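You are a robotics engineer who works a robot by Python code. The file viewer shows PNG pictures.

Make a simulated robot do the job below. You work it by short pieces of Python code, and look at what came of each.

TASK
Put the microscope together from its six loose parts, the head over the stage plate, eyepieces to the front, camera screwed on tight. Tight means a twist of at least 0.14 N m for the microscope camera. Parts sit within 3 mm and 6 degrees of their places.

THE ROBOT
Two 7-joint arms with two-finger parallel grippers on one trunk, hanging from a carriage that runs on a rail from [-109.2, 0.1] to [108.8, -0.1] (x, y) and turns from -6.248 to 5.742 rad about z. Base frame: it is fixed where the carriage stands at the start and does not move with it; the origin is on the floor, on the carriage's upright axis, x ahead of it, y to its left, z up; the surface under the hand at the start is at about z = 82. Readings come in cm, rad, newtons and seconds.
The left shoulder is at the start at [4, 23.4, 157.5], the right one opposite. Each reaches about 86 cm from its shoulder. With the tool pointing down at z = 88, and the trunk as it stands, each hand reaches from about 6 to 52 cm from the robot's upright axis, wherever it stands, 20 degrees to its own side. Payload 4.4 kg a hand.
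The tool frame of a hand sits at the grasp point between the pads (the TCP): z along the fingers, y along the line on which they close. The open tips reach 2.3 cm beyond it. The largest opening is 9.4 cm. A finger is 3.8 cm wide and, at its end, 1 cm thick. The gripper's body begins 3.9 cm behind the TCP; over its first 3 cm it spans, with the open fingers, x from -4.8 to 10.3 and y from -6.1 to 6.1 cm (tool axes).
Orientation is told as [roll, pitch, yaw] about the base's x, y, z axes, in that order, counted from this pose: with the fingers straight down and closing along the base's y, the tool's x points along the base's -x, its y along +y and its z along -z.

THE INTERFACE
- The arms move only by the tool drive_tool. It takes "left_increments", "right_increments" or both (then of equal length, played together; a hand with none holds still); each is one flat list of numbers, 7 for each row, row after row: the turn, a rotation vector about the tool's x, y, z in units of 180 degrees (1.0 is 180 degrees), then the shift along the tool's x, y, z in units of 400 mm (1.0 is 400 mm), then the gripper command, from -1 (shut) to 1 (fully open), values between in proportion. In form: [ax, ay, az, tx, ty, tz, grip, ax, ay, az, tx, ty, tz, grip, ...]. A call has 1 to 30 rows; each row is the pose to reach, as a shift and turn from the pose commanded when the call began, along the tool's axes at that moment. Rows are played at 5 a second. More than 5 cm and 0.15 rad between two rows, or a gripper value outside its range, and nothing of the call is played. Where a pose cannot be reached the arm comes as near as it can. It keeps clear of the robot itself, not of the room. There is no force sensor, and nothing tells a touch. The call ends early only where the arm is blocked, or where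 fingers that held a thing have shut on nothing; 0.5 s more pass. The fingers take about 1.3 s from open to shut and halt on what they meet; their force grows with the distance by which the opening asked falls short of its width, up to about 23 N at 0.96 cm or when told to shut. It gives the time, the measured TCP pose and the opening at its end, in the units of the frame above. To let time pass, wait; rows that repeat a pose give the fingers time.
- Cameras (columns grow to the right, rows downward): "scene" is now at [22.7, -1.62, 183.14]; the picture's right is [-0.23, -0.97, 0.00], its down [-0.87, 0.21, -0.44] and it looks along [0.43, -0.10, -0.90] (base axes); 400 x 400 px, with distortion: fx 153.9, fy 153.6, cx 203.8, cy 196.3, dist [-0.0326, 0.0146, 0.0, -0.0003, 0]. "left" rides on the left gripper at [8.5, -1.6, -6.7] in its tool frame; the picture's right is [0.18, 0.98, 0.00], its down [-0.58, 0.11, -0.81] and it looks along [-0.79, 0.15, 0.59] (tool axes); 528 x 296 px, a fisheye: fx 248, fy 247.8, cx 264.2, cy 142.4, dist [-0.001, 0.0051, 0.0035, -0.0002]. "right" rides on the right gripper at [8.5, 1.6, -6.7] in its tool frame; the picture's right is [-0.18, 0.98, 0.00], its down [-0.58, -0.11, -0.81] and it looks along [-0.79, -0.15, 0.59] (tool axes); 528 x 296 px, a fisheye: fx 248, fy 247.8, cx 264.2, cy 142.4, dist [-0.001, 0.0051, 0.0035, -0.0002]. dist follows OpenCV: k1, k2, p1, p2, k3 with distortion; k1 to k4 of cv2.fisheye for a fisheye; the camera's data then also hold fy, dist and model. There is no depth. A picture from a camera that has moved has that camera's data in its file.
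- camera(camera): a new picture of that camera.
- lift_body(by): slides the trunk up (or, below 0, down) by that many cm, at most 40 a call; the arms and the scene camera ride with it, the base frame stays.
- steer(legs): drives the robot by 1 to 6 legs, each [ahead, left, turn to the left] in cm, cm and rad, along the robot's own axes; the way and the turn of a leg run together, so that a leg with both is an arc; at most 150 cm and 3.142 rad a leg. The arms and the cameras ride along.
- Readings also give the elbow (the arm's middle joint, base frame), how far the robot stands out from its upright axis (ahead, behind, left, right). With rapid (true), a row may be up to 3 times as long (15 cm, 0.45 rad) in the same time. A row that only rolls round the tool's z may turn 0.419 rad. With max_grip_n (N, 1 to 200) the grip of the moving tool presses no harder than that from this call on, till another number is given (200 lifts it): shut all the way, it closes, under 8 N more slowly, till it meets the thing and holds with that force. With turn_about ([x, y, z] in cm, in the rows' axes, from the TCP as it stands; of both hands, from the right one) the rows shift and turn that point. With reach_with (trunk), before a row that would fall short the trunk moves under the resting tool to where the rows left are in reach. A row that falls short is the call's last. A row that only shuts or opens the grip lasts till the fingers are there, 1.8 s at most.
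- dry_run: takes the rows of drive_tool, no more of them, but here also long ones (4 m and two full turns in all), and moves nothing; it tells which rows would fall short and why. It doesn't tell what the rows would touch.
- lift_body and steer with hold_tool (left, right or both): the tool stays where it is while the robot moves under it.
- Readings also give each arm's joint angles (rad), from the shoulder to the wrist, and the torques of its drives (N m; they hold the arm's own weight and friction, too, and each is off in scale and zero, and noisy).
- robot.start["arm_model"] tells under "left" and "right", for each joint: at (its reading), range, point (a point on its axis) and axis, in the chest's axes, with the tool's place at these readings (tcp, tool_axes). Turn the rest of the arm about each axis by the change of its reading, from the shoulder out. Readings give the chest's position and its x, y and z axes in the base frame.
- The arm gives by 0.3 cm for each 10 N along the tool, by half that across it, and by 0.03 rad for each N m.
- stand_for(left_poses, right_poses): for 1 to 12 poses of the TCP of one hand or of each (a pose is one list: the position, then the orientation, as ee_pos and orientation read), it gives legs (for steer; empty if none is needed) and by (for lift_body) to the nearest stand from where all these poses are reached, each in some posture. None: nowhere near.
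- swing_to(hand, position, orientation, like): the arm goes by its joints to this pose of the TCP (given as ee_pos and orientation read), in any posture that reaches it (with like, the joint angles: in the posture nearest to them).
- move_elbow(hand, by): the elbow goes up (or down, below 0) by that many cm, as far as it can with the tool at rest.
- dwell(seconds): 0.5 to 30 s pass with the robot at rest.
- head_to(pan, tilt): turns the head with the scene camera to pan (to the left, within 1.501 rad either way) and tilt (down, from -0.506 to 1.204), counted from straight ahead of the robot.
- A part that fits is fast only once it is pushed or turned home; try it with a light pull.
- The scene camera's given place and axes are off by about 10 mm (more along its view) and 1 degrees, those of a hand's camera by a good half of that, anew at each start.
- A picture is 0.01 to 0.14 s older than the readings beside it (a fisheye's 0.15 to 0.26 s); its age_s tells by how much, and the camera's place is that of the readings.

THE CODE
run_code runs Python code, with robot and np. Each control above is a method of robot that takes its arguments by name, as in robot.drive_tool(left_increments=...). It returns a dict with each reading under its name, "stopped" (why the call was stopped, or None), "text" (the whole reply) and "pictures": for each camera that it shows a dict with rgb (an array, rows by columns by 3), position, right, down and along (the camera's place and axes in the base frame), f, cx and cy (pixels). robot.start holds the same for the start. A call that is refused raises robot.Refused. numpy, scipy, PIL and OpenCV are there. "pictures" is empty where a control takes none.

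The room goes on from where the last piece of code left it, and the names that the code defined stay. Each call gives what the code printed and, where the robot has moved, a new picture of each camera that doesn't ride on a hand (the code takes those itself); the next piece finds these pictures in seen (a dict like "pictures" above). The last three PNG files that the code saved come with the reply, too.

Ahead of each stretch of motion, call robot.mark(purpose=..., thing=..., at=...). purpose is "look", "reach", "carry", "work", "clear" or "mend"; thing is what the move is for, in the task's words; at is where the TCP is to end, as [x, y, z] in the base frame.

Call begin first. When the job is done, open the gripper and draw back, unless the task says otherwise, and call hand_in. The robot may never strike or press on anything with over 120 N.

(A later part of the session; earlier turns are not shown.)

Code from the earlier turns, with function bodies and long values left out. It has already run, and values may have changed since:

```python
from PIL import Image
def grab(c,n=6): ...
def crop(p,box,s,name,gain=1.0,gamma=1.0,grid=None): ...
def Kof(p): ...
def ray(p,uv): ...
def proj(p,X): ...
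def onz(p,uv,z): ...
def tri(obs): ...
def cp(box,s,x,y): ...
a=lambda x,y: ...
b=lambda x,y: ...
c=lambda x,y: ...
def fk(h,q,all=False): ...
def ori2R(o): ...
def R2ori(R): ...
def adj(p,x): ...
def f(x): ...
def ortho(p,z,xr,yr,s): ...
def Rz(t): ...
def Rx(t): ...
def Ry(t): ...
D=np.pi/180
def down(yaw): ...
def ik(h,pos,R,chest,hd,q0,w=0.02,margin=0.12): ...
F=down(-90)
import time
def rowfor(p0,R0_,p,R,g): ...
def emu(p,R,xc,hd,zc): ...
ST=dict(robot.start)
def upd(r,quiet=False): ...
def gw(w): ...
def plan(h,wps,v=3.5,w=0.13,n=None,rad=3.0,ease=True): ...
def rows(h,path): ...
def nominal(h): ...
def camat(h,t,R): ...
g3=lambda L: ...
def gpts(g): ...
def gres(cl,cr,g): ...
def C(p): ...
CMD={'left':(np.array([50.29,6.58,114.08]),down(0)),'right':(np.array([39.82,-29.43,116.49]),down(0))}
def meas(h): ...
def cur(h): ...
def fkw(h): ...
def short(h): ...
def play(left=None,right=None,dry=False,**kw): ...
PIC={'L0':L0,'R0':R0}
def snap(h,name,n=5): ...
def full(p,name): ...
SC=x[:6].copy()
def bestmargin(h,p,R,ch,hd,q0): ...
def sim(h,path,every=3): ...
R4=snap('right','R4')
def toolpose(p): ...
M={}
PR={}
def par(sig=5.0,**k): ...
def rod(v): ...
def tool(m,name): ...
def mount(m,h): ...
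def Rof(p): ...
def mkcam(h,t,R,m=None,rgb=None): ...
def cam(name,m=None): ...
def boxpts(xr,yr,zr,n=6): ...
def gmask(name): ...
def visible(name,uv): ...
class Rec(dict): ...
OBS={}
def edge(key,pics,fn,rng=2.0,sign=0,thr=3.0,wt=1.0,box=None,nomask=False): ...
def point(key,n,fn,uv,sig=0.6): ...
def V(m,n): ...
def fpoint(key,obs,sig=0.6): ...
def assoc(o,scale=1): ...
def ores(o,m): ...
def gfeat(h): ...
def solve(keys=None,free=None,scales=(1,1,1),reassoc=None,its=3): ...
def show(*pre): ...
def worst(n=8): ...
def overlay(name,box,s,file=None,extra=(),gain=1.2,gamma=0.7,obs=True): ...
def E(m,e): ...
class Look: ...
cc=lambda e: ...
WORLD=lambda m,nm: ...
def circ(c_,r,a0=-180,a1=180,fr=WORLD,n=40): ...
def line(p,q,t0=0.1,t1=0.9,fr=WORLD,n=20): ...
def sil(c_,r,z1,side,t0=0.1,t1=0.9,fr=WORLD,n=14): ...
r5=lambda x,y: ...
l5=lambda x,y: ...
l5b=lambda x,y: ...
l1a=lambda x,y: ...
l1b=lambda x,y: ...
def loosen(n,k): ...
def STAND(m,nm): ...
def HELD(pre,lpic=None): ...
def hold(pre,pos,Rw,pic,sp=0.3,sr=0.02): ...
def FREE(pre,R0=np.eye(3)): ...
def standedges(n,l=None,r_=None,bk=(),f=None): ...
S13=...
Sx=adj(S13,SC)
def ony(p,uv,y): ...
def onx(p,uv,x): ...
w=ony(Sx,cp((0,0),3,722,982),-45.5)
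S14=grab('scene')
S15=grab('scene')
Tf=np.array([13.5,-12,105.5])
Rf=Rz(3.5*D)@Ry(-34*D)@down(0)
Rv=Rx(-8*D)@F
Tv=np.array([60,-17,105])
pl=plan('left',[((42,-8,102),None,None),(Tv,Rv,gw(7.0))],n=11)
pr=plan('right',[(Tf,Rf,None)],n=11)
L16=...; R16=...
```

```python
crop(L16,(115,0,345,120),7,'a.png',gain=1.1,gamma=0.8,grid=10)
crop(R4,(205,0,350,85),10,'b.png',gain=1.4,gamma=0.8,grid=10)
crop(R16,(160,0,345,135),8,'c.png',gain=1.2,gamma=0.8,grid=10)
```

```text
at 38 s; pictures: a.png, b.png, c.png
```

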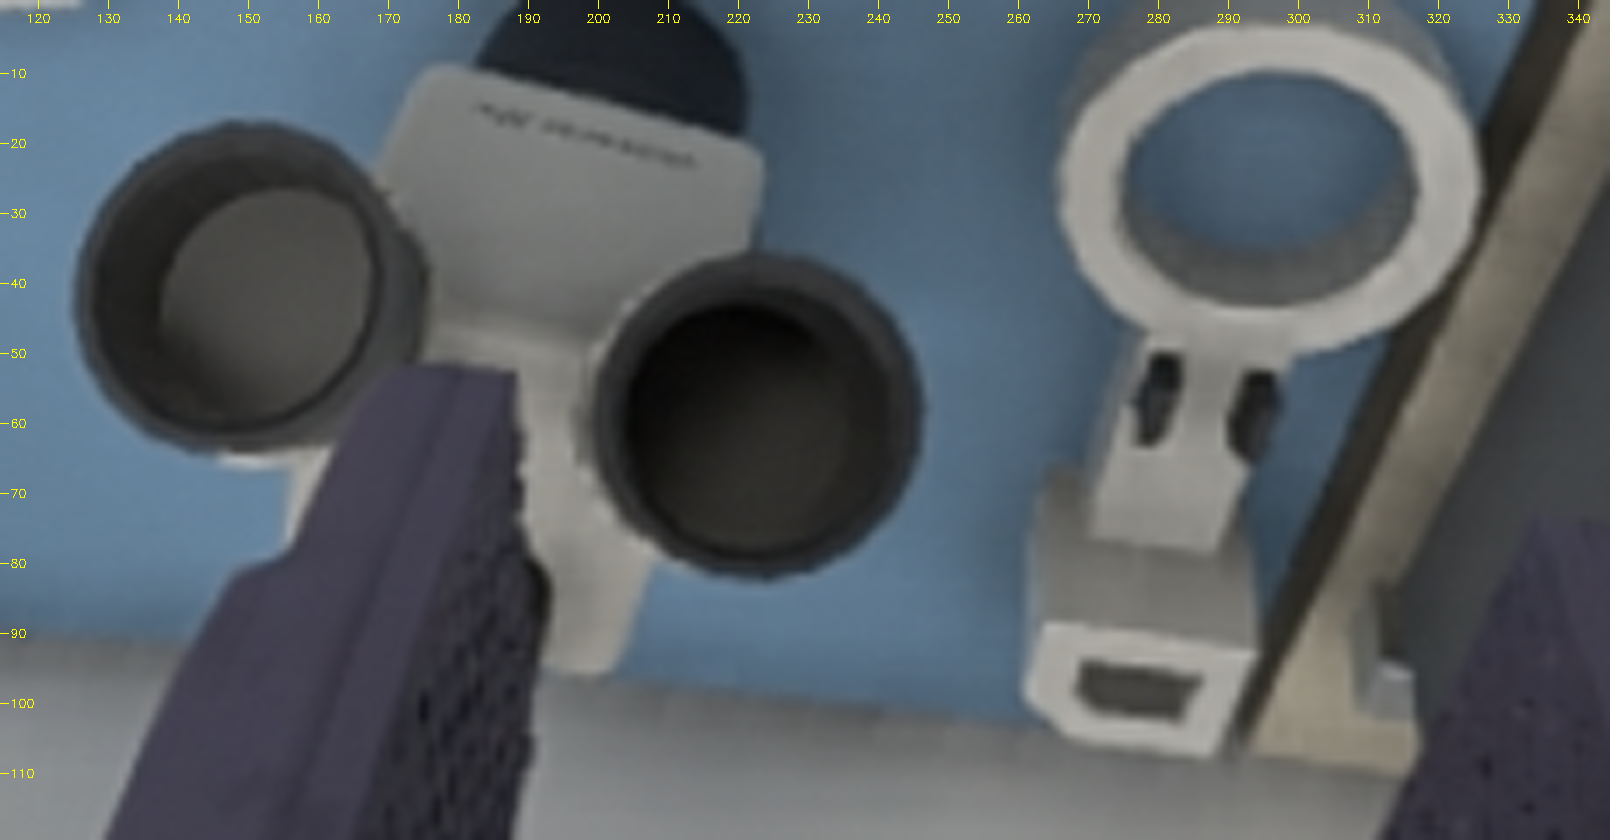

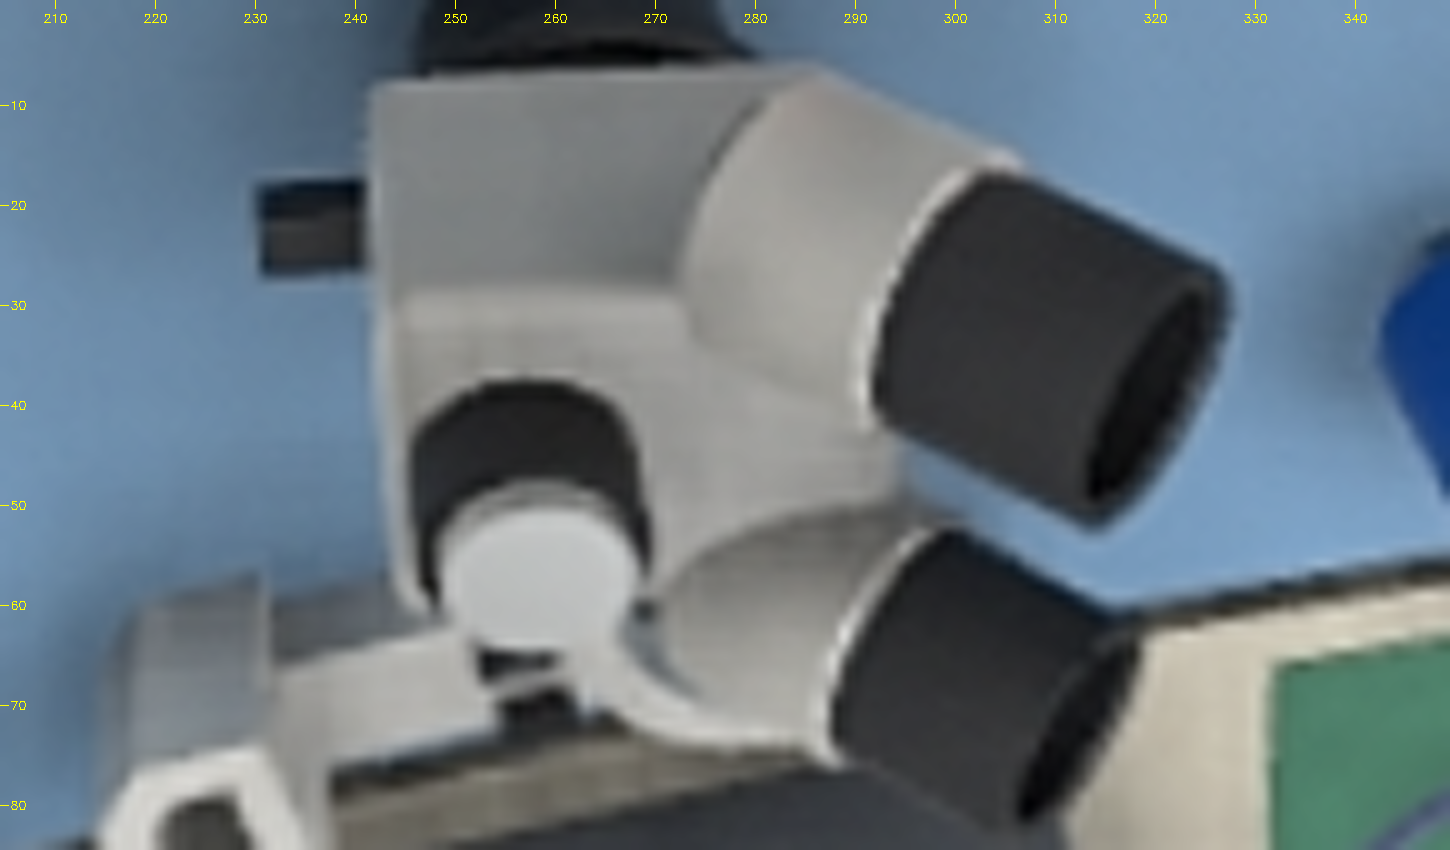

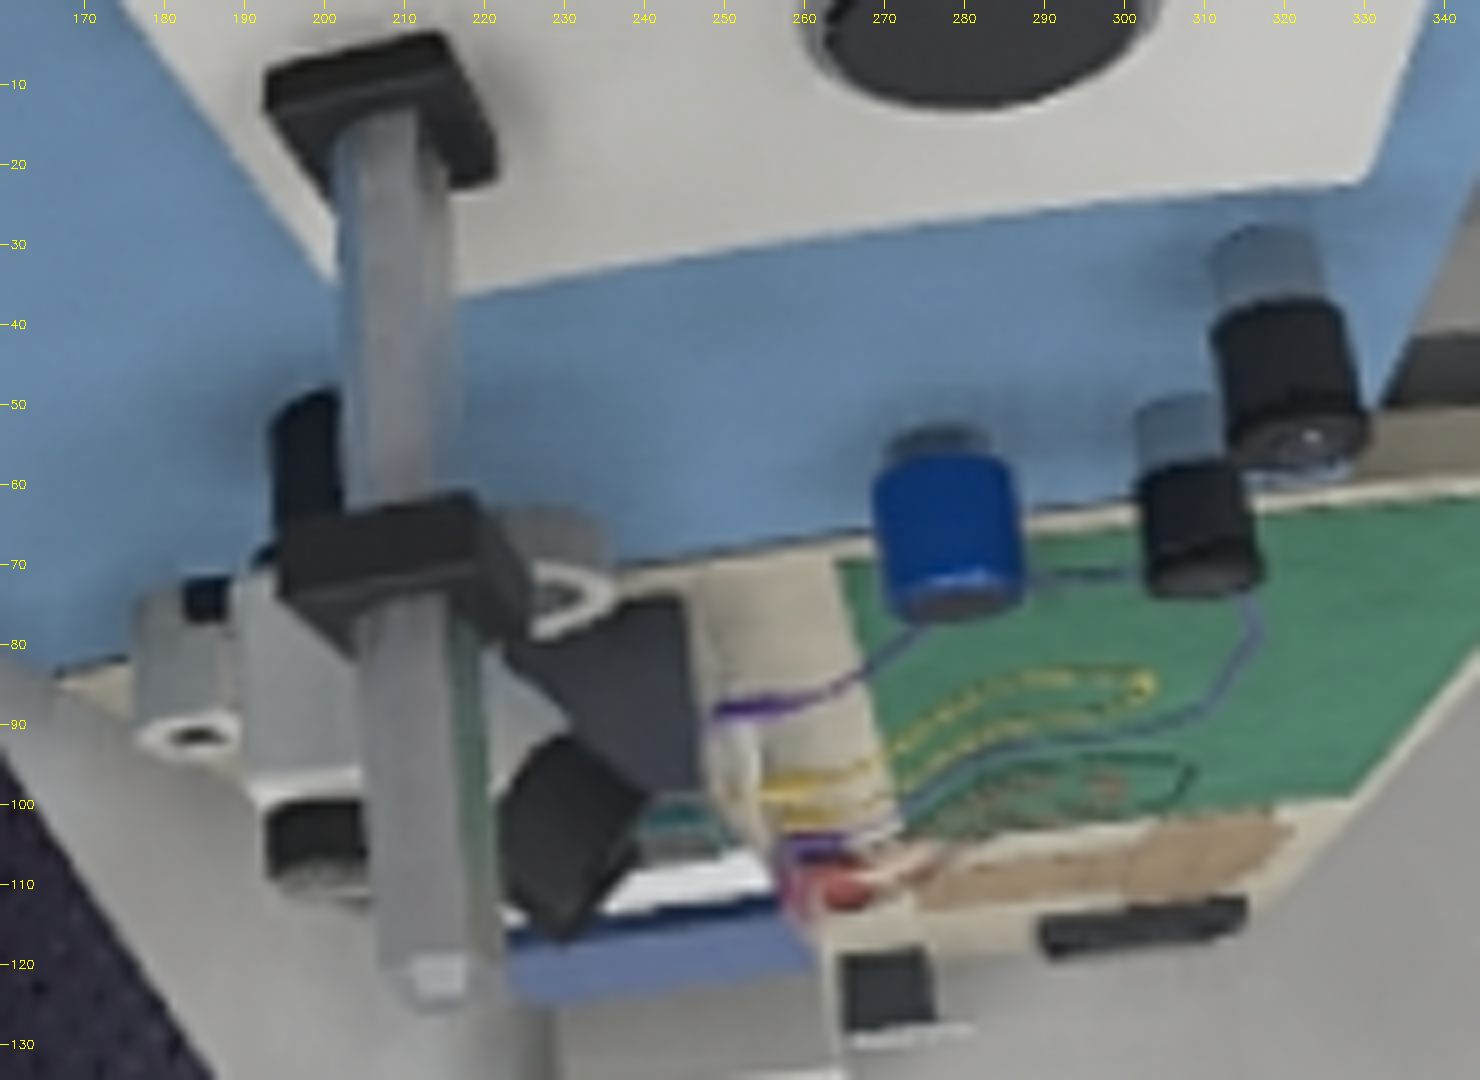

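```python
l16=lambda x,y:cp((115,0),7,x,y); r4=lambda x,y:cp((205,0),10,x,y); r16=lambda x,y:cp((160,0),8,x,y); r2=lambda x,y:cp((230,0),7,x,y)
for n in('L16','R16','R4','R2'): loosen(n,3)
X,e=tri([(cam('L16'),l16(1270,187)),(cam('L0'),b(415,211)[1])]); print('ring',X,e)
print('ring pts',onz(cam('L16'),[l16(1060,187),l16(1481,187),l16(1120,187),l16(1420,187)],X[2]))
print('arm',onz(cam('L16'),[l16(1090,537),l16(1218,551),l16(1142,345),l16(1290,362)],X[2]))
Y,e=tri([(cam('L16'),l16(1256,652)),(cam('R2'),r2(209,772))]); print('sleeve',Y,e)
print(onz(cam('L16'),[l16(1043,622),l16(1256,652),l16(1217,759),l16(1068,742),l16(1023,703),l16(1080,658),l16(1203,675),l16(1180,724),l16(1098,713),l16(1073,693)],Y[2]))
print('port',tri([(cam('R4'),r4(540,580)),(cam('R5'),r5(270,1075)),(cam('R0'),c(338,372)[1])]))
print('tubeL',tri([(cam('L16'),l16(228,290)),(cam('R4'),r4(1150,395)),(cam('R2'),r2(803,450))]))
print('tubeR',tri([(cam('L16'),l16(762,422)),(cam('R4'),r4(1073,730)),(cam('L0'),b(240,210)[1])]))
print('key',tri([(cam('R4'),r4(256,183)),(cam('R5'),r5(166,772)),(cam('R16'),r16(185,579))]))
print('body',tri([(cam('R4'),r4(372,85)),(cam('R5'),r5(226,753))]),tri([(cam('L16'),l16(432,62)),(cam('L1'),l1b(208,940))]),tri([(cam('L16'),l16(765,150)),(cam('L1'),l1b(442,1000))]))
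print('body top',tri([(cam('R4'),r4(405,295)),(cam('R5'),r5(218,928)),(cam('R16'),r16(248,778))]))
print('post top',tri([(cam('R16'),r16(438,1000)),(cam('R6'),cp((220,0),7,277,893))]))
print('pad corner',tri([(cam('L16'),cp((0,0),3,1127,110)),(cam('L5'),l5b(1170,970))]))
```

```text
ring [ 65.742 -25.575  83.698] [[0.3, -0.4], [-0.8, -0.1]]
ring pts [[ 61.95  -26.506  83.698]
 [ 69.538 -24.603  83.698]
 [ 63.03  -26.279  83.698]
 [ 68.43  -24.926  83.698]]
arm [[ 64.448 -35.803  83.698]
 [ 67.377 -35.63   83.698]
 [ 64.304 -30.024  83.698]
 [ 67.326 -29.785  83.698]]
sleeve [ 68.057 -35.605  86.507] [[-0.3, -0.5], [-0.2, 0.8]]
[[ 63.406 -35.722  86.507]
 [ 68.131 -35.711  86.507]
 [ 68.346 -39.728  86.507]
 [ 64.768 -39.823  86.507]
 [ 63.481 -38.582  86.507]
 [ 64.422 -36.748  86.507]
 [ 67.206 -36.745  86.507]
 [ 67.151 -38.597  86.507]
 [ 65.22  -38.596  86.507]
 [ 64.517 -37.993  86.507]]
port (array([ 53.273, -27.979,  95.539]), [[-1.6, -0.3], [0.6, -0.0], [1.2, 0.5]])
tubeL (array([ 51.499, -20.179,  96.319]), [[-0.8, -1.1], [-3.0, -0.4], [1.8, 2.3]])
tubeR (array([ 57.62 , -21.381,  96.473]), [[-1.0, -1.6], [-1.5, 1.3], [-0.2, 1.7]])
key (array([ 51.915, -31.193,  86.453]), [[-1.1, 0.1], [1.3, -0.0], [0.2, 0.1]])
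body (array([ 50.223, -28.961,  87.272]), [[-1.3, -0.0], [1.8, 0.3]]) (array([ 51.318, -23.07 ,  86.931]), [[0.5, -0.4], [-0.7, 0.6]]) (array([ 56.804, -24.207,  87.051]), [[0.5, -0.4], [-0.8, 0.5]])
body top (array([ 50.073, -28.783,  93.009]), [[-1.6, -0.2], [1.3, 0.4], [0.9, -0.1]])
post top (array([ 34.781, -20.037, 101.669]), [[0.2, 0.1], [-0.2, -0.1]])
pad corner (array([ 72.659, -20.229,  89.957]), [[0.5, -0.3], [-0.6, 0.2]])
at 38 s; pictures: none, as the robot has not moved
```

```python
par(brx=65.7,bry=-25.45,bra=(0.0,0.2),ro=3.87,ri=2.75,rh=1.95,aw=1.46,sw=2.33,sf=-9.95,sk=-13.95,sh=4.75,hw=1.37,hf=-10.95,hk=-12.85)
def BR(m,nm): return np.array([m['brx'],m['bry'],m['zt']]),rod([0,0,m['bra']])
def bracket_edges(n,fr,which,tag='',rng=2.5):
    Ed=dict(ro_far1=circ('0,0,rh','ro',95,145,fr,20),ro_far2=circ('0,0,rh','ro',-145,-95,fr,20),ro_near=circ('0,0,rh','ro',-80,80,fr),ro_bot=circ('0,0,0','ro',-70,70,fr),ri=circ('0,0,rh','ri',fr=fr),ro_far=circ('0,0,rh','ro',125,235,fr),
      a_l=line('-aw,-6,rh','-aw,sf,rh',fr=fr),a_r=line('aw,-6,rh','aw,sf,rh',fr=fr),s_f=line('-sw,sf,sh','sw,sf,sh',fr=fr),s_k=line('-sw+1.3,sk,sh','sw,sk,sh',fr=fr),
      s_l=line('-sw,sf,sh','-sw,sk+1.3,sh',fr=fr),s_r=line('sw,sf,sh','sw,sk,sh',fr=fr),h_f=line('-hw,hf,sh','hw,hf,sh',.2,.8,fr),h_k=line('-hw+.7,hk,sh','hw,hk,sh',.2,.8,fr),
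      h_l=line('-hw,hf,sh','-hw,hk+.7,sh',.25,.75,fr),h_r=line('hw,hf,sh','hw,hk,sh',.25,.75,fr),s_vl=line('-sw,sf,0','-sw,sf,sh',fr=fr),s_vr=line('sw,sf,0','sw,sf,sh',fr=fr),a_s=line('-aw,sf,rh','aw,sf,rh',.15,.85,fr))
    for k in which.split(): edge('br'+tag+'_'+k,n,Ed[k],rng if not k.startswith(('h_','s_')) else min(rng,1.5),thr=6)
def brwire(fr):
    W=[circ('0,0,rh','ro',fr=fr),circ('0,0,0','ro',-90,90,fr),circ('0,0,rh','ri',fr=fr)]
    for z in('0','sh'):
        for w,f_,k,c_ in(('sw','sf','sk',1.25),('hw','hf','hk',.7)):
            q=[f'-{w},{f_},{z}',f'{w},{f_},{z}',f'{w},{k},{z}',f'-{w}+{c_},{k},{z}',f'-{w},{k}+{c_},{z}']
            W+=[line(q[i],q[(i+1)%5],0,1,fr) for i in range(5)]
    return W
bracket_edges('L16',BR,'ro_far1 ro_far2 ro_near ri a_l a_r s_f s_k s_l s_r h_f h_k h_l h_r a_s')
bracket_edges('L0',BR,'ro_far ro_near ri s_r')
bracket_edges('L1 L3',BR,'ro_near ri')
bracket_edges('L11 L8',BR,'ro_near ri')
bracket_edges('R0 R3 R2',BR,'s_f s_l s_r s_k h_f h_k h_l h_r a_l a_r')
bracket_edges('R5',BR,'s_l h_f h_k h_l h_r')
edge('pl_top','R2',circ('plx,ply,plz','plr',95,265),2.5); edge('eA_top','R2 R4 R16',circ('eAx,eAy,eAz','eAr',95,265),2.5,thr=10); edge('eB_top','R2 R16',circ('eBx,eBy,eAz','eAr',95,265),3,thr=10)
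fpoint('P5',{'L16':cp((0,0),3,1127,110),'L5':l5b(1170,970)},1.5)
def right_stand(n,collar=True):
    standedges(n,None,(0.2,0.95),[(0.3,0.95)],(0.72,0.97))
    edge('f_2',n,line('-cw,cf,zf','-cw,cb,zf',0.15,0.85,fr=STAND),2.5,thr=10)
    edge('pq',n,circ('0,0,0','plr',120,240,FREE('pq')),2.5,thr=10)
    if collar: edge('c_1',n,line('-cw,cf,czb','-cw,cb,czb',0.1,0.55,fr=STAND),2.5,thr=10)
right_stand('R16')
# head
par(hdx=53.5,hdy=-26.4,hda=(-11.2*D,0.3),hr=2.6,py=-1.6,pr=1.6,tr=1.3,tz=13.7,pz=13.1,bz1=11.1,bz0=4.8,hbw=2.95,hbf=3.2,hbk=-3.2,tux=3.12,tuy=5.7,tuz=14.4,tua=(45*D,0.2),tro=1.8,tri_=1.48)
def HD(m,nm): return np.array([m['hdx'],m['hdy'],m['zt']]),rod([0,0,m['hda']])
def TUBE(fr,s):
    def f(m,nm):
        t,R=fr(m,nm); return t+R@[s*m['tux'],m['tuy'],m['tuz']],R@rod([-m['tua'],0,0])
    return f
def hdwire(fr):
    W=[circ('0,0,0','hr',fr=fr),circ('0,py,tz','tr',fr=fr),circ('0,py,bz1','pr',-90,90,fr)]
    for s in(-1,1): W+=[circ('0,0,0','tro',fr=TUBE(fr,s)),sil('0,0,0','tro','-3',1,0,1,TUBE(fr,s)),sil('0,0,0','tro','-3',-1,0,1,TUBE(fr,s))]
    for z in('bz0','bz1'):
        q=[f'-hbw,hbf,{z}',f'hbw,hbf,{z}',f'hbw,hbk,{z}',f'-hbw,hbk,{z}']; W+=[line(q[i],q[(i+1)%4],0,1,fr) for i in range(4)]
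    return W
t0=time.time(); solve(scales=(1.4,1.1,1),its=2); print(time.time()-t0); show('br','r','a','s','hw','hf','hk','z'); worst(6)
overlay('L16',(115,0,345,120),6,'a.png',extra=hdwire(HD)); overlay('R2',(230,10,365,120),9,'b.png',extra=hdwire(HD),gain=1.5); overlay('R5',(180,80,280,180),9,'c.png',extra=hdwire(HD))
```

```text
cost 346.8 params 195
1.8305957317352295
right0=-0.005±0.001  right1=0.008±0.001  right2=0.010±0.001  right3=0.107±0.022  right4=-0.220±0.041  right5=0.062±0.055  rmx=34.792±0.186  rmy=-8.668±0.182  rmz=83.936±0.271  zt=82.057±0.063  rmo=3.453±0.013  rmi=2.901±0.020  zb=83.809±0.061  sx=34.889±0.033  sy=-8.613±0.036  sa=-0.002±0.002  rmh=0.266±0.041  zr=83.966±0.062  zf=84.021±0.062  brx=65.686±0.062  bry=-25.270±0.061  bra=0.003±0.004  ro=3.839±0.016  ri=2.733±0.015  rh=2.032±0.054  aw=1.510±0.021  sw=2.341±0.022  sf=-9.653±0.046  sk=-13.539±0.058  sh=4.750±0.058  hw=1.308±0.041  hf=-10.680±0.058  hk=-12.527±0.067
[(19.3, ('br_ri', 'L8'), 36), (13.2, ('eB_top', 'R16'), 29), (13.1, ('br_ro_near', 'L8'), 23), (12.3, ('br_ro_far', 'L0'), 36), (10.1, ('pq2', 'L10'), 40), (10.1, ('grip', 'left'), 16)]
at 38 s; pictures: a.png, b.png, c.png
```

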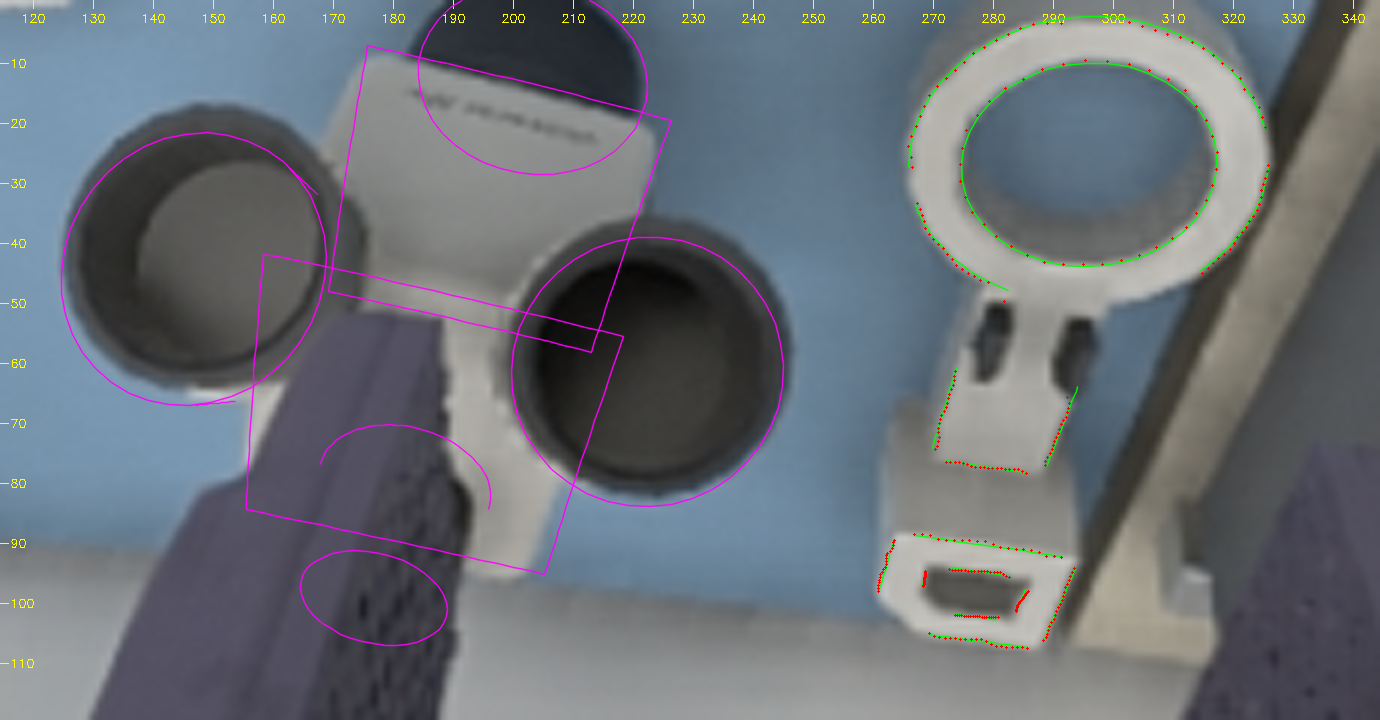

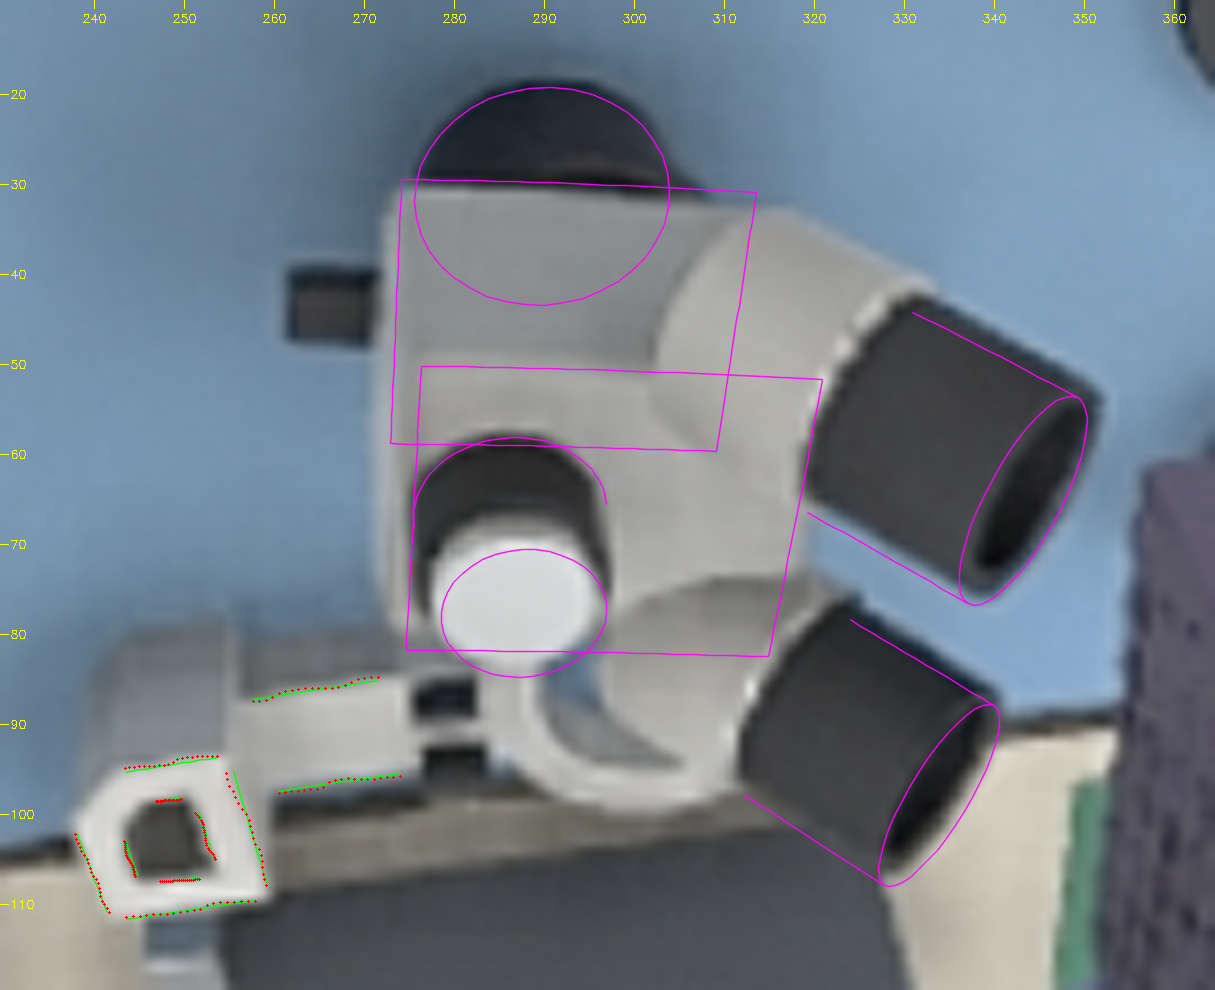

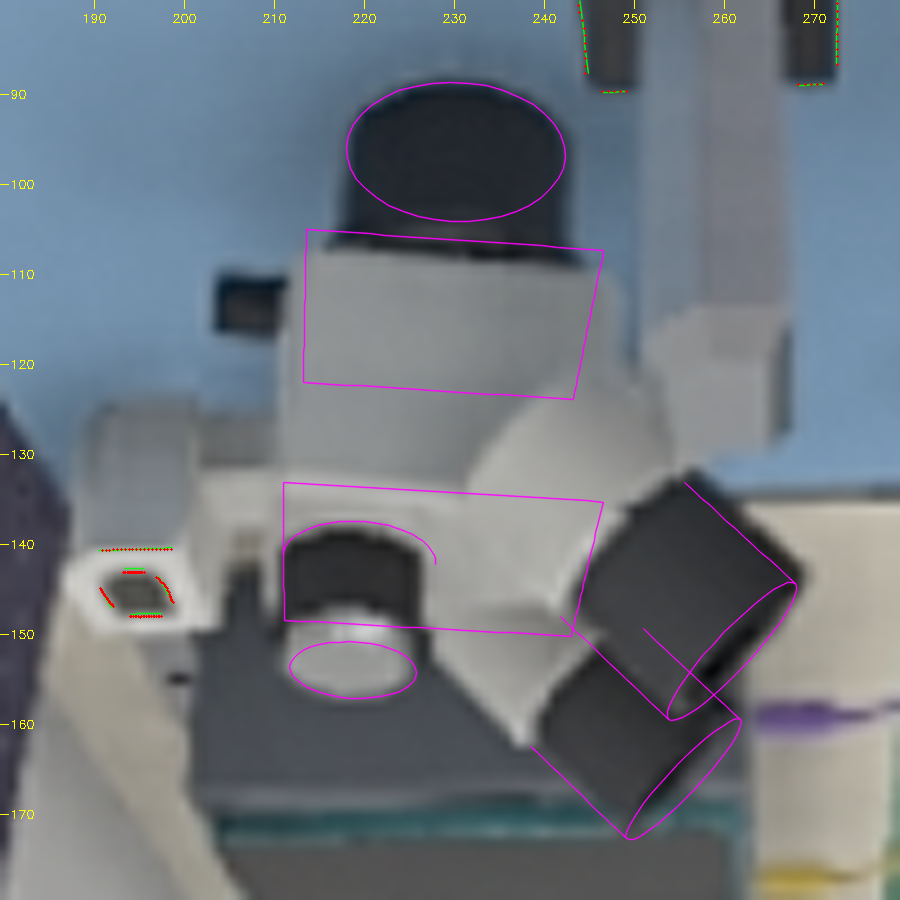

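```python
for k in [('br_ri','L8'),('br_ro_near','L8'),('eB_top','R16'),('br_ro_far','L0')]: del OBS[k]
M.update(tuy=5.85,tuz=14.25,tro=1.85,tz=13.5,hbk=-3.4,hr=2.65)
TL,TR=TUBE(HD,-1),TUBE(HD,1)
edge('hd_bot','L1 L3 L5 R5 R11',circ('0,0,0','hr',-70,70,HD),2.5,thr=10)
edge('hd_bot','R0 R2 R3',circ('0,0,0','hr',-55,55,HD),2.5,thr=10)
for s in(-1,1):
    edge(f'hd_s{s}','L1 L3 L5 R5 R11',sil('0,0,0.4','hr','2.8',s,fr=HD),2.5,thr=10)
    edge(f'hd_tl{s}','R0 R2 R3 R4',sil('0,0,0','tro','-2.6',s,fr=TL),2.5,thr=10)
    edge(f'hd_p{s}','R0 R2 R3 R4 R5',sil('0,py,11.4','pr','12.6',s,fr=HD),2,thr=10)
edge('hd_tl1','R5 R16',sil('0,0,0','tro','-2.0',1,fr=TL),2.5,thr=10)
edge('hd_tr1','R0 R2 R3 R4',sil('0,0,-0.4','tro','-2.4',1,fr=TR),2.5,thr=10)
edge('hd_tlo','L16',circ('0,0,0','tro',100,260,TL),2.5,thr=10); edge('hd_tro','L16',circ('0,0,0','tro',90,270,TR),2.5,thr=10)
edge('hd_tli','L16 R4 R2 R0',circ('0,0,0','tri_',fr=TL),2,sign=-1,thr=3); edge('hd_tri','L16 R4 R2 R0 L0',circ('0,0,0','tri_',fr=TR),2,sign=-1,thr=3)
edge('hd_tlo','R0 R2 R3 R4',circ('0,0,0','tro',120,240,TL),2.5,thr=10)
edge('hd_pt','R0 R2 R3 R4',circ('0,py,tz','tr',-150,150,fr=HD),2,sign=1,thr=8); edge('hd_pt','R5',circ('0,py,tz','tr',100,260,fr=HD),2,sign=1,thr=8)
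edge('hd_pb','R0 R2 R3 R4 R5',circ('0,py,bz1','pr',-75,75,fr=HD),2,sign=-1,thr=8)
edge('hd_bl','R0 R2 R3 R4 R5 R11',line('-hbw,-2,bz0','-hbw,2,bz0',fr=HD),2.5,thr=10)
edge('hd_bf','L1 L3 L16',line('-2,hbf,bz0','2,hbf,bz0',fr=HD),2.5,thr=10)
solve(scales=(1.4,1.1,1),its=2); show('hd','hr','p','t','bz','hb','br'); worst(6)
par(pw=1.25,pf=-10.55,pk=-12.4,pzt=101.7,pzs=101.0)
def postwire():
    W=[]; q=['-pw,pf','pw,pf','pw,pk','-pw+.7,pk','-pw,pk+.7']
    for i in range(5): W+=[line(q[i]+',czt',q[i]+',pzs',0,1,STAND),line(q[i]+',pzs',q[(i+1)%5]+',pzs',0,1,STAND)]
    return W
overlay('L16',(115,0,345,120),6,'a.png'); overlay('R2',(230,10,365,120),8,'b.png',gain=1.5)
Image.fromarray(np.hstack([overlay('R6',(235,55,280,140),12,extra=postwire()),overlay('R11',(180,55,225,140),12,extra=postwire()),overlay('R16',(190,55,235,140),12,extra=postwire())])).save('c.png')
```

```text
cost 525.6 params 213
plx=50.164±0.028  ply=-10.284±0.034  plz=82.677±0.062  plr=2.880±0.008  pqx=34.871±0.035  pqy=-8.588±0.039  pqz=84.648±0.061  pqa=-0.003±0.006  pqb=0.002±0.006  pqc=-0.000±0.010  brx=65.669±0.057  bry=-25.248±0.058  bra=0.002±0.004  hdx=53.333±0.038  hdy=-26.313±0.044  hda=-0.226±0.003  hr=2.645±0.013  py=-1.822±0.028  pr=1.557±0.018  tr=1.280±0.012  tz=13.689±0.040  pz=13.100±0.000  bz1=11.285±0.049  bz0=5.292±0.061  hbw=2.817±0.046  hbf=3.376±0.066  hbk=-3.400±0.000  tux=3.102±0.014  tuy=5.779±0.031  tuz=14.166±0.036  tua=0.787±0.007  tro=1.896±0.009  tri_=1.667±0.012
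[(32.9, ('hd_tri', 'L16'), 15), (28.2, ('hd_tri', 'L0'), 29), (14.7, ('hd_tli', 'R0'), 38), (11.0, ('hd_tli', 'L16'), 28), (10.2, ('pq2', 'L10'), 40), (10.0, ('hd_tli', 'R2'), 34)]
at 38 s; pictures: a.png, b.png, c.png
```

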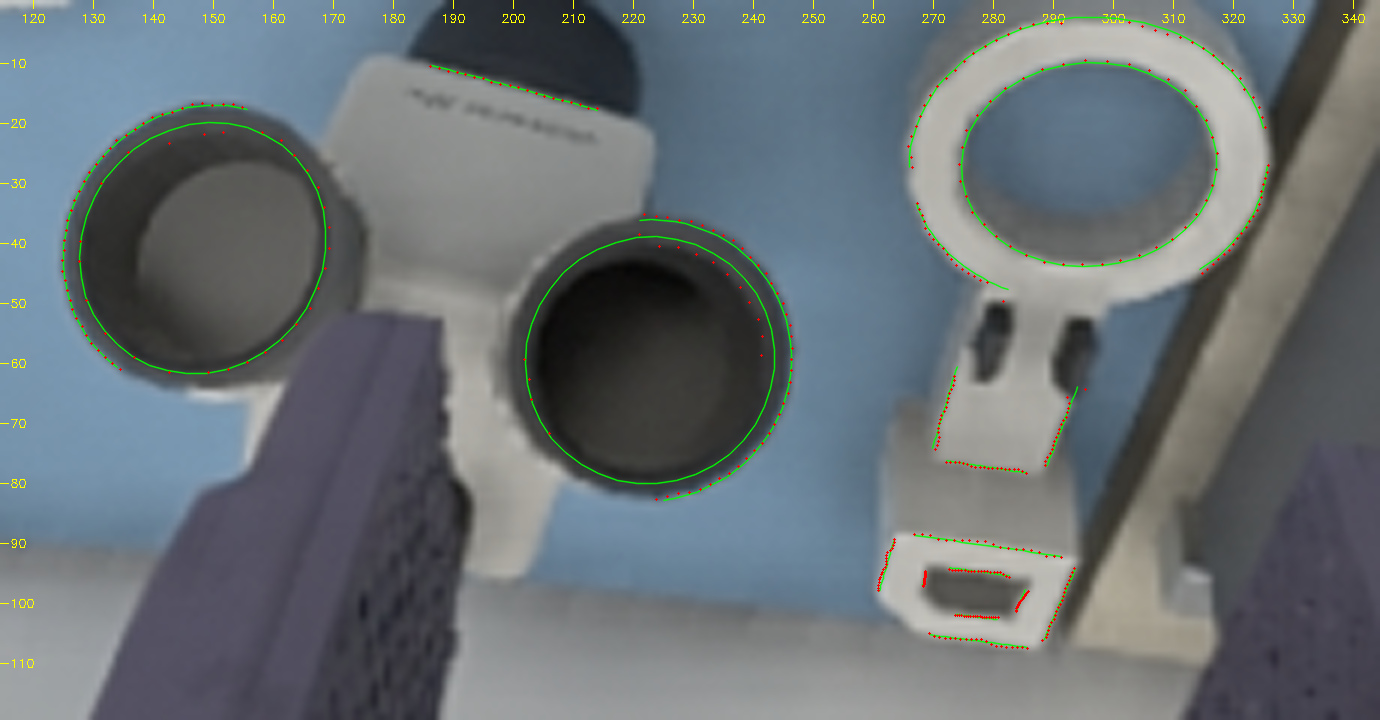

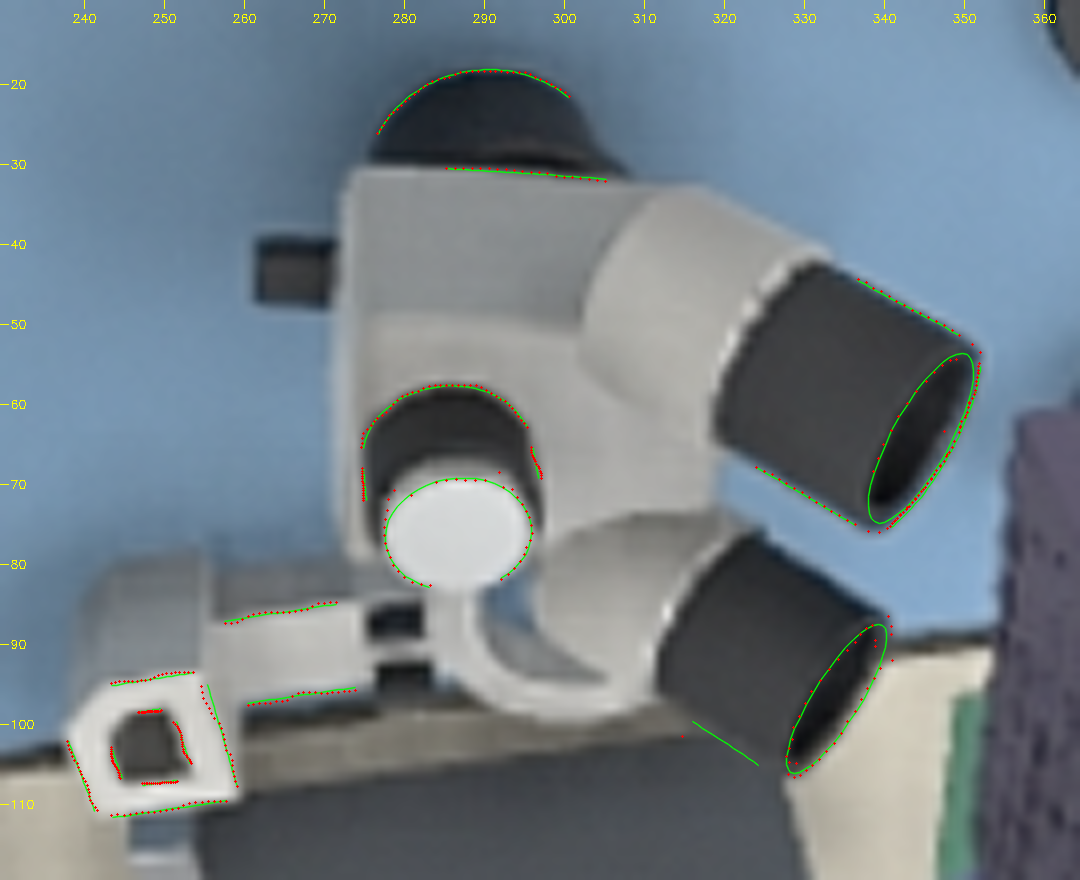

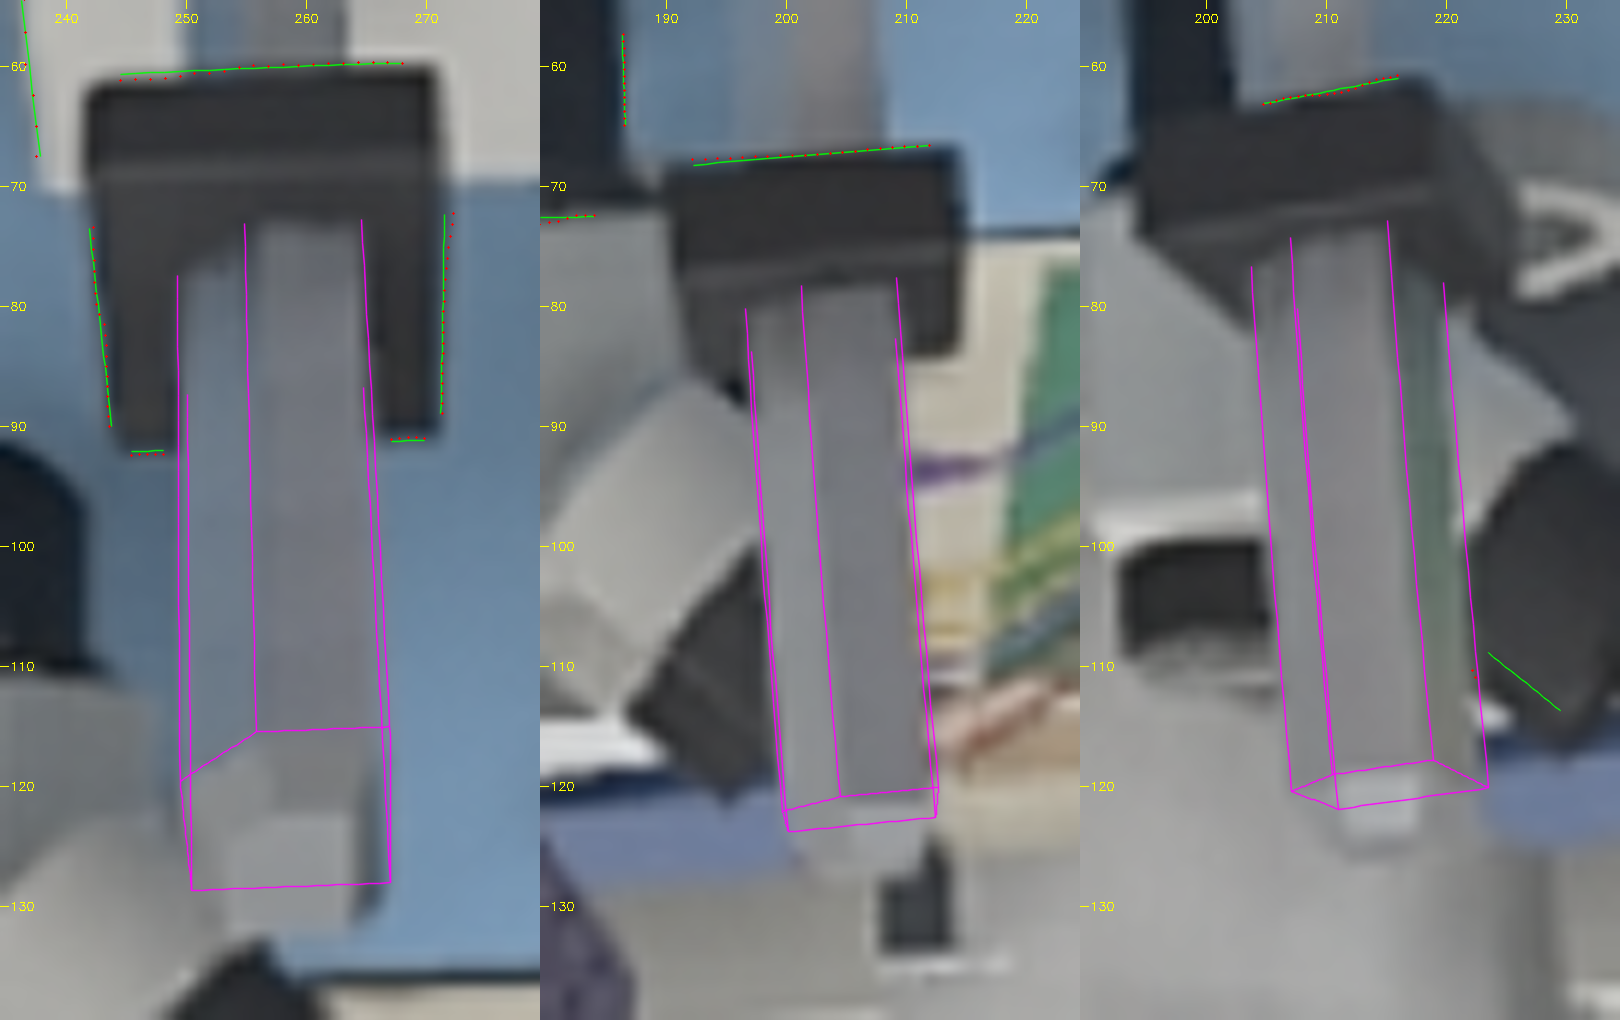

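```python
for k in list(OBS):
    if k[0] in('hd_tli','hd_tri','hd_tr1') or k==('hd_tl1','R16'): del OBS[k]
M['tri_']=1.55
RB=Rx(-12*D)@F; TB=np.array([65.67,-31.65,84.97])
robot.mark(purpose='reach',thing='head holder',at=TB.tolist())
pl=plan('left',[((65.6,-28,102),RB,gw(5.4)),(TB+[0,0,11.8],RB,None)],v=3.2)
if play(left=pl,dry=True):
    r=play(left=pl)
    L17=snap('left','L17'); loosen('L17',2)
    overlay('L17',(0,0,528,230),3,'a.png',extra=brwire(BR)+[np.array([TB+RB@[x_,y_,2.3] for x_,y_ in[(1.85,s*2.7),(1.85,s*4),(-1.85,s*4),(-1.85,s*2.7),(1.85,s*2.7)]]) for s in(-1,1)])
```

```text
dry 8 every row is in reach
MSG ["left joints allow a turn about the tool's z of: [3.316, -2.793]"]
left t 39.6 pos [ 65.61 -31.62  96.5 ] ori(deg) [ -0.057 -11.746 -89.954] w 5.4 | meas-cmd [-0.06  0.03 -0.27] [0.254 0.056 0.034] 
   q [0.485, 0.136, -0.85, 0.972, 0.508, -1.049, -0.171] tau [15.81, -0.78, 3.44, 3.18, 0.1, 0.23, 0.37] elbow [59.48, 1.21, 125.32] chest [24.44, -0.05, 157.44]
at 40 s; pictures: scene, a.png
```

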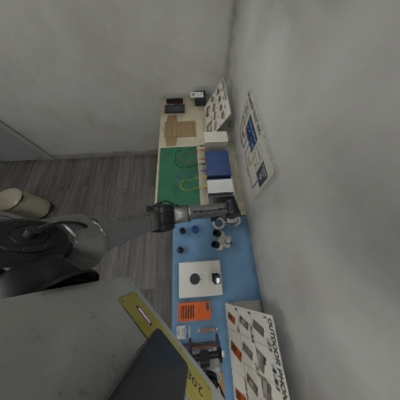

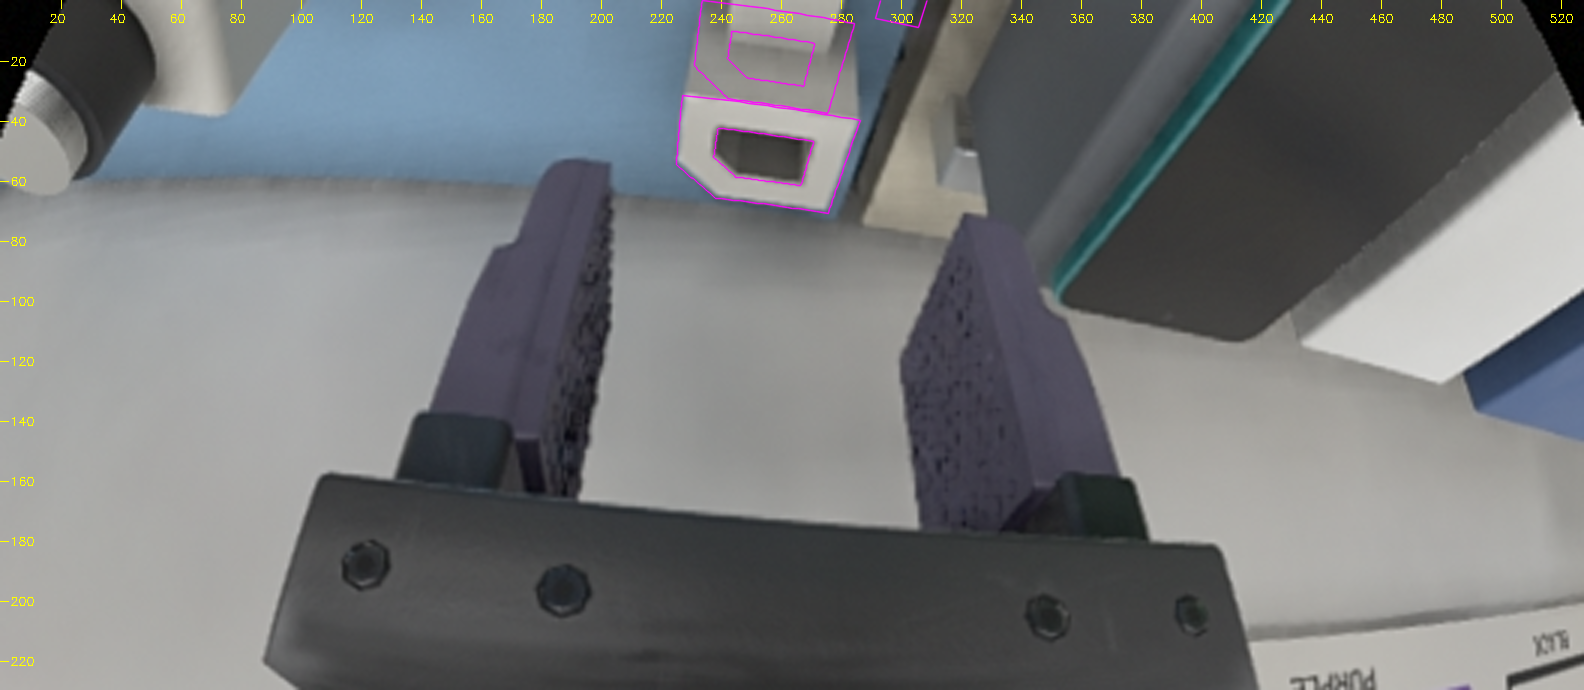

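```python
bracket_edges('L17',BR,'s_f s_k s_l s_r h_f h_k h_l h_r s_vl s_vr')
edge('hd_pt','L17',circ('0,py,tz','tr',-70,70,fr=HD),2,thr=4,wt=0.5); edge('hd_pb','L17',circ('0,py,bz1','pr',-75,75,fr=HD),2,sign=-1,thr=8)
for s in(-1,1): edge(f'hd_p{s}','L17',sil('0,py,11.4','pr','12.6',s,fr=HD),2,thr=10)
solve(scales=(1.2,1),reassoc=lambda k:k[1]=='L17',its=2); show('br','s','hw','hf','hk','tr','tz','py'); worst(4)
def lift(by,**k):
    z0=ST['chest position'][2]; r=upd(robot.lift_body(by=by,**k),True)
    for h in CMD:
        if k.get('hold_tool') not in(h,'both'): CMD[h]=(CMD[h][0]+[0,0,by],CMD[h][1])
        short(h)
        if r['stopped']: CMD[h]=meas(h)
    print('chest dz',ST['chest position'][2]-z0,ST['chest axes']); return r
r=lift(-10)
L18=snap('left','L18'); loosen('L18',2)
overlay('L18',(0,0,528,230),3,'a.png',extra=brwire(BR)+[np.array([TB+RB@[x_,y_,2.3] for x_,y_ in[(1.85,s*2.7),(1.85,s*4),(-1.85,s*4),(-1.85,s*2.7),(1.85,s*2.7)]]) for s in(-1,1)])
overlay('L17',(0,0,100,80),10,'b.png')
```

```text
cost 388.7 params 218
sx=34.891±0.032  sy=-8.612±0.035  sa=-0.003±0.002  brx=65.696±0.053  bry=-25.284±0.056  bra=0.001±0.003  sw=2.316±0.013  sf=-9.661±0.039  sk=-13.526±0.048  sh=4.670±0.044  hw=1.336±0.025  hf=-10.685±0.044  hk=-12.490±0.050  py=-1.800±0.029  tr=1.283±0.012  tz=13.667±0.041  tro=1.899±0.010  tri_=1.550±0.012
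[(10.1, ('pq2', 'L10'), 40), (9.7, ('grip', 'left'), 16), (9.5, ('pq2', 'L11'), 40), (8.7, ('cm_top', 'L0'), 31)]
left t 41.4 pos [ 65.65 -31.57  86.63] ori(deg) [ -0.057 -11.746 -89.84 ] w 5.4 | meas-cmd [-0.02  0.08 -0.14] [0.254 0.056 0.148] 
   q [0.49, 0.145, -0.871, 0.979, 0.52, -1.047, -0.157] tau [16.61, -1.58, 3.64, 2.11, 0.34, 0.37, 0.22] elbow [59.7, 1.22, 115.26] chest [24.6, -0.14, 147.52]
right t 41.4 pos [ 13.69 -12.34  95.59] ori(deg) [  0.401 -33.976   3.209] w 9.38 | meas-cmd [ 0.19 -0.34  0.09] [ 0.331  0.043 -0.067] 
   q [-0.976, 0.656, -0.574, 2.14, -0.251, -0.452, 0.103] tau [-8.46, 2.66, -1.04, 5.73, 0.01, 0.81, 0.01] elbow [-21.95, -16.49, 127.84] chest [24.6, -0.14, 147.52]
chest dz -9.919999999999987 [[0.6881, -0.7256, 0.0001], [0.7256, 0.6881, 0.0], [-0.0001, 0.0001, 1.0]]
at 41 s; pictures: scene, a.png, b.png
```

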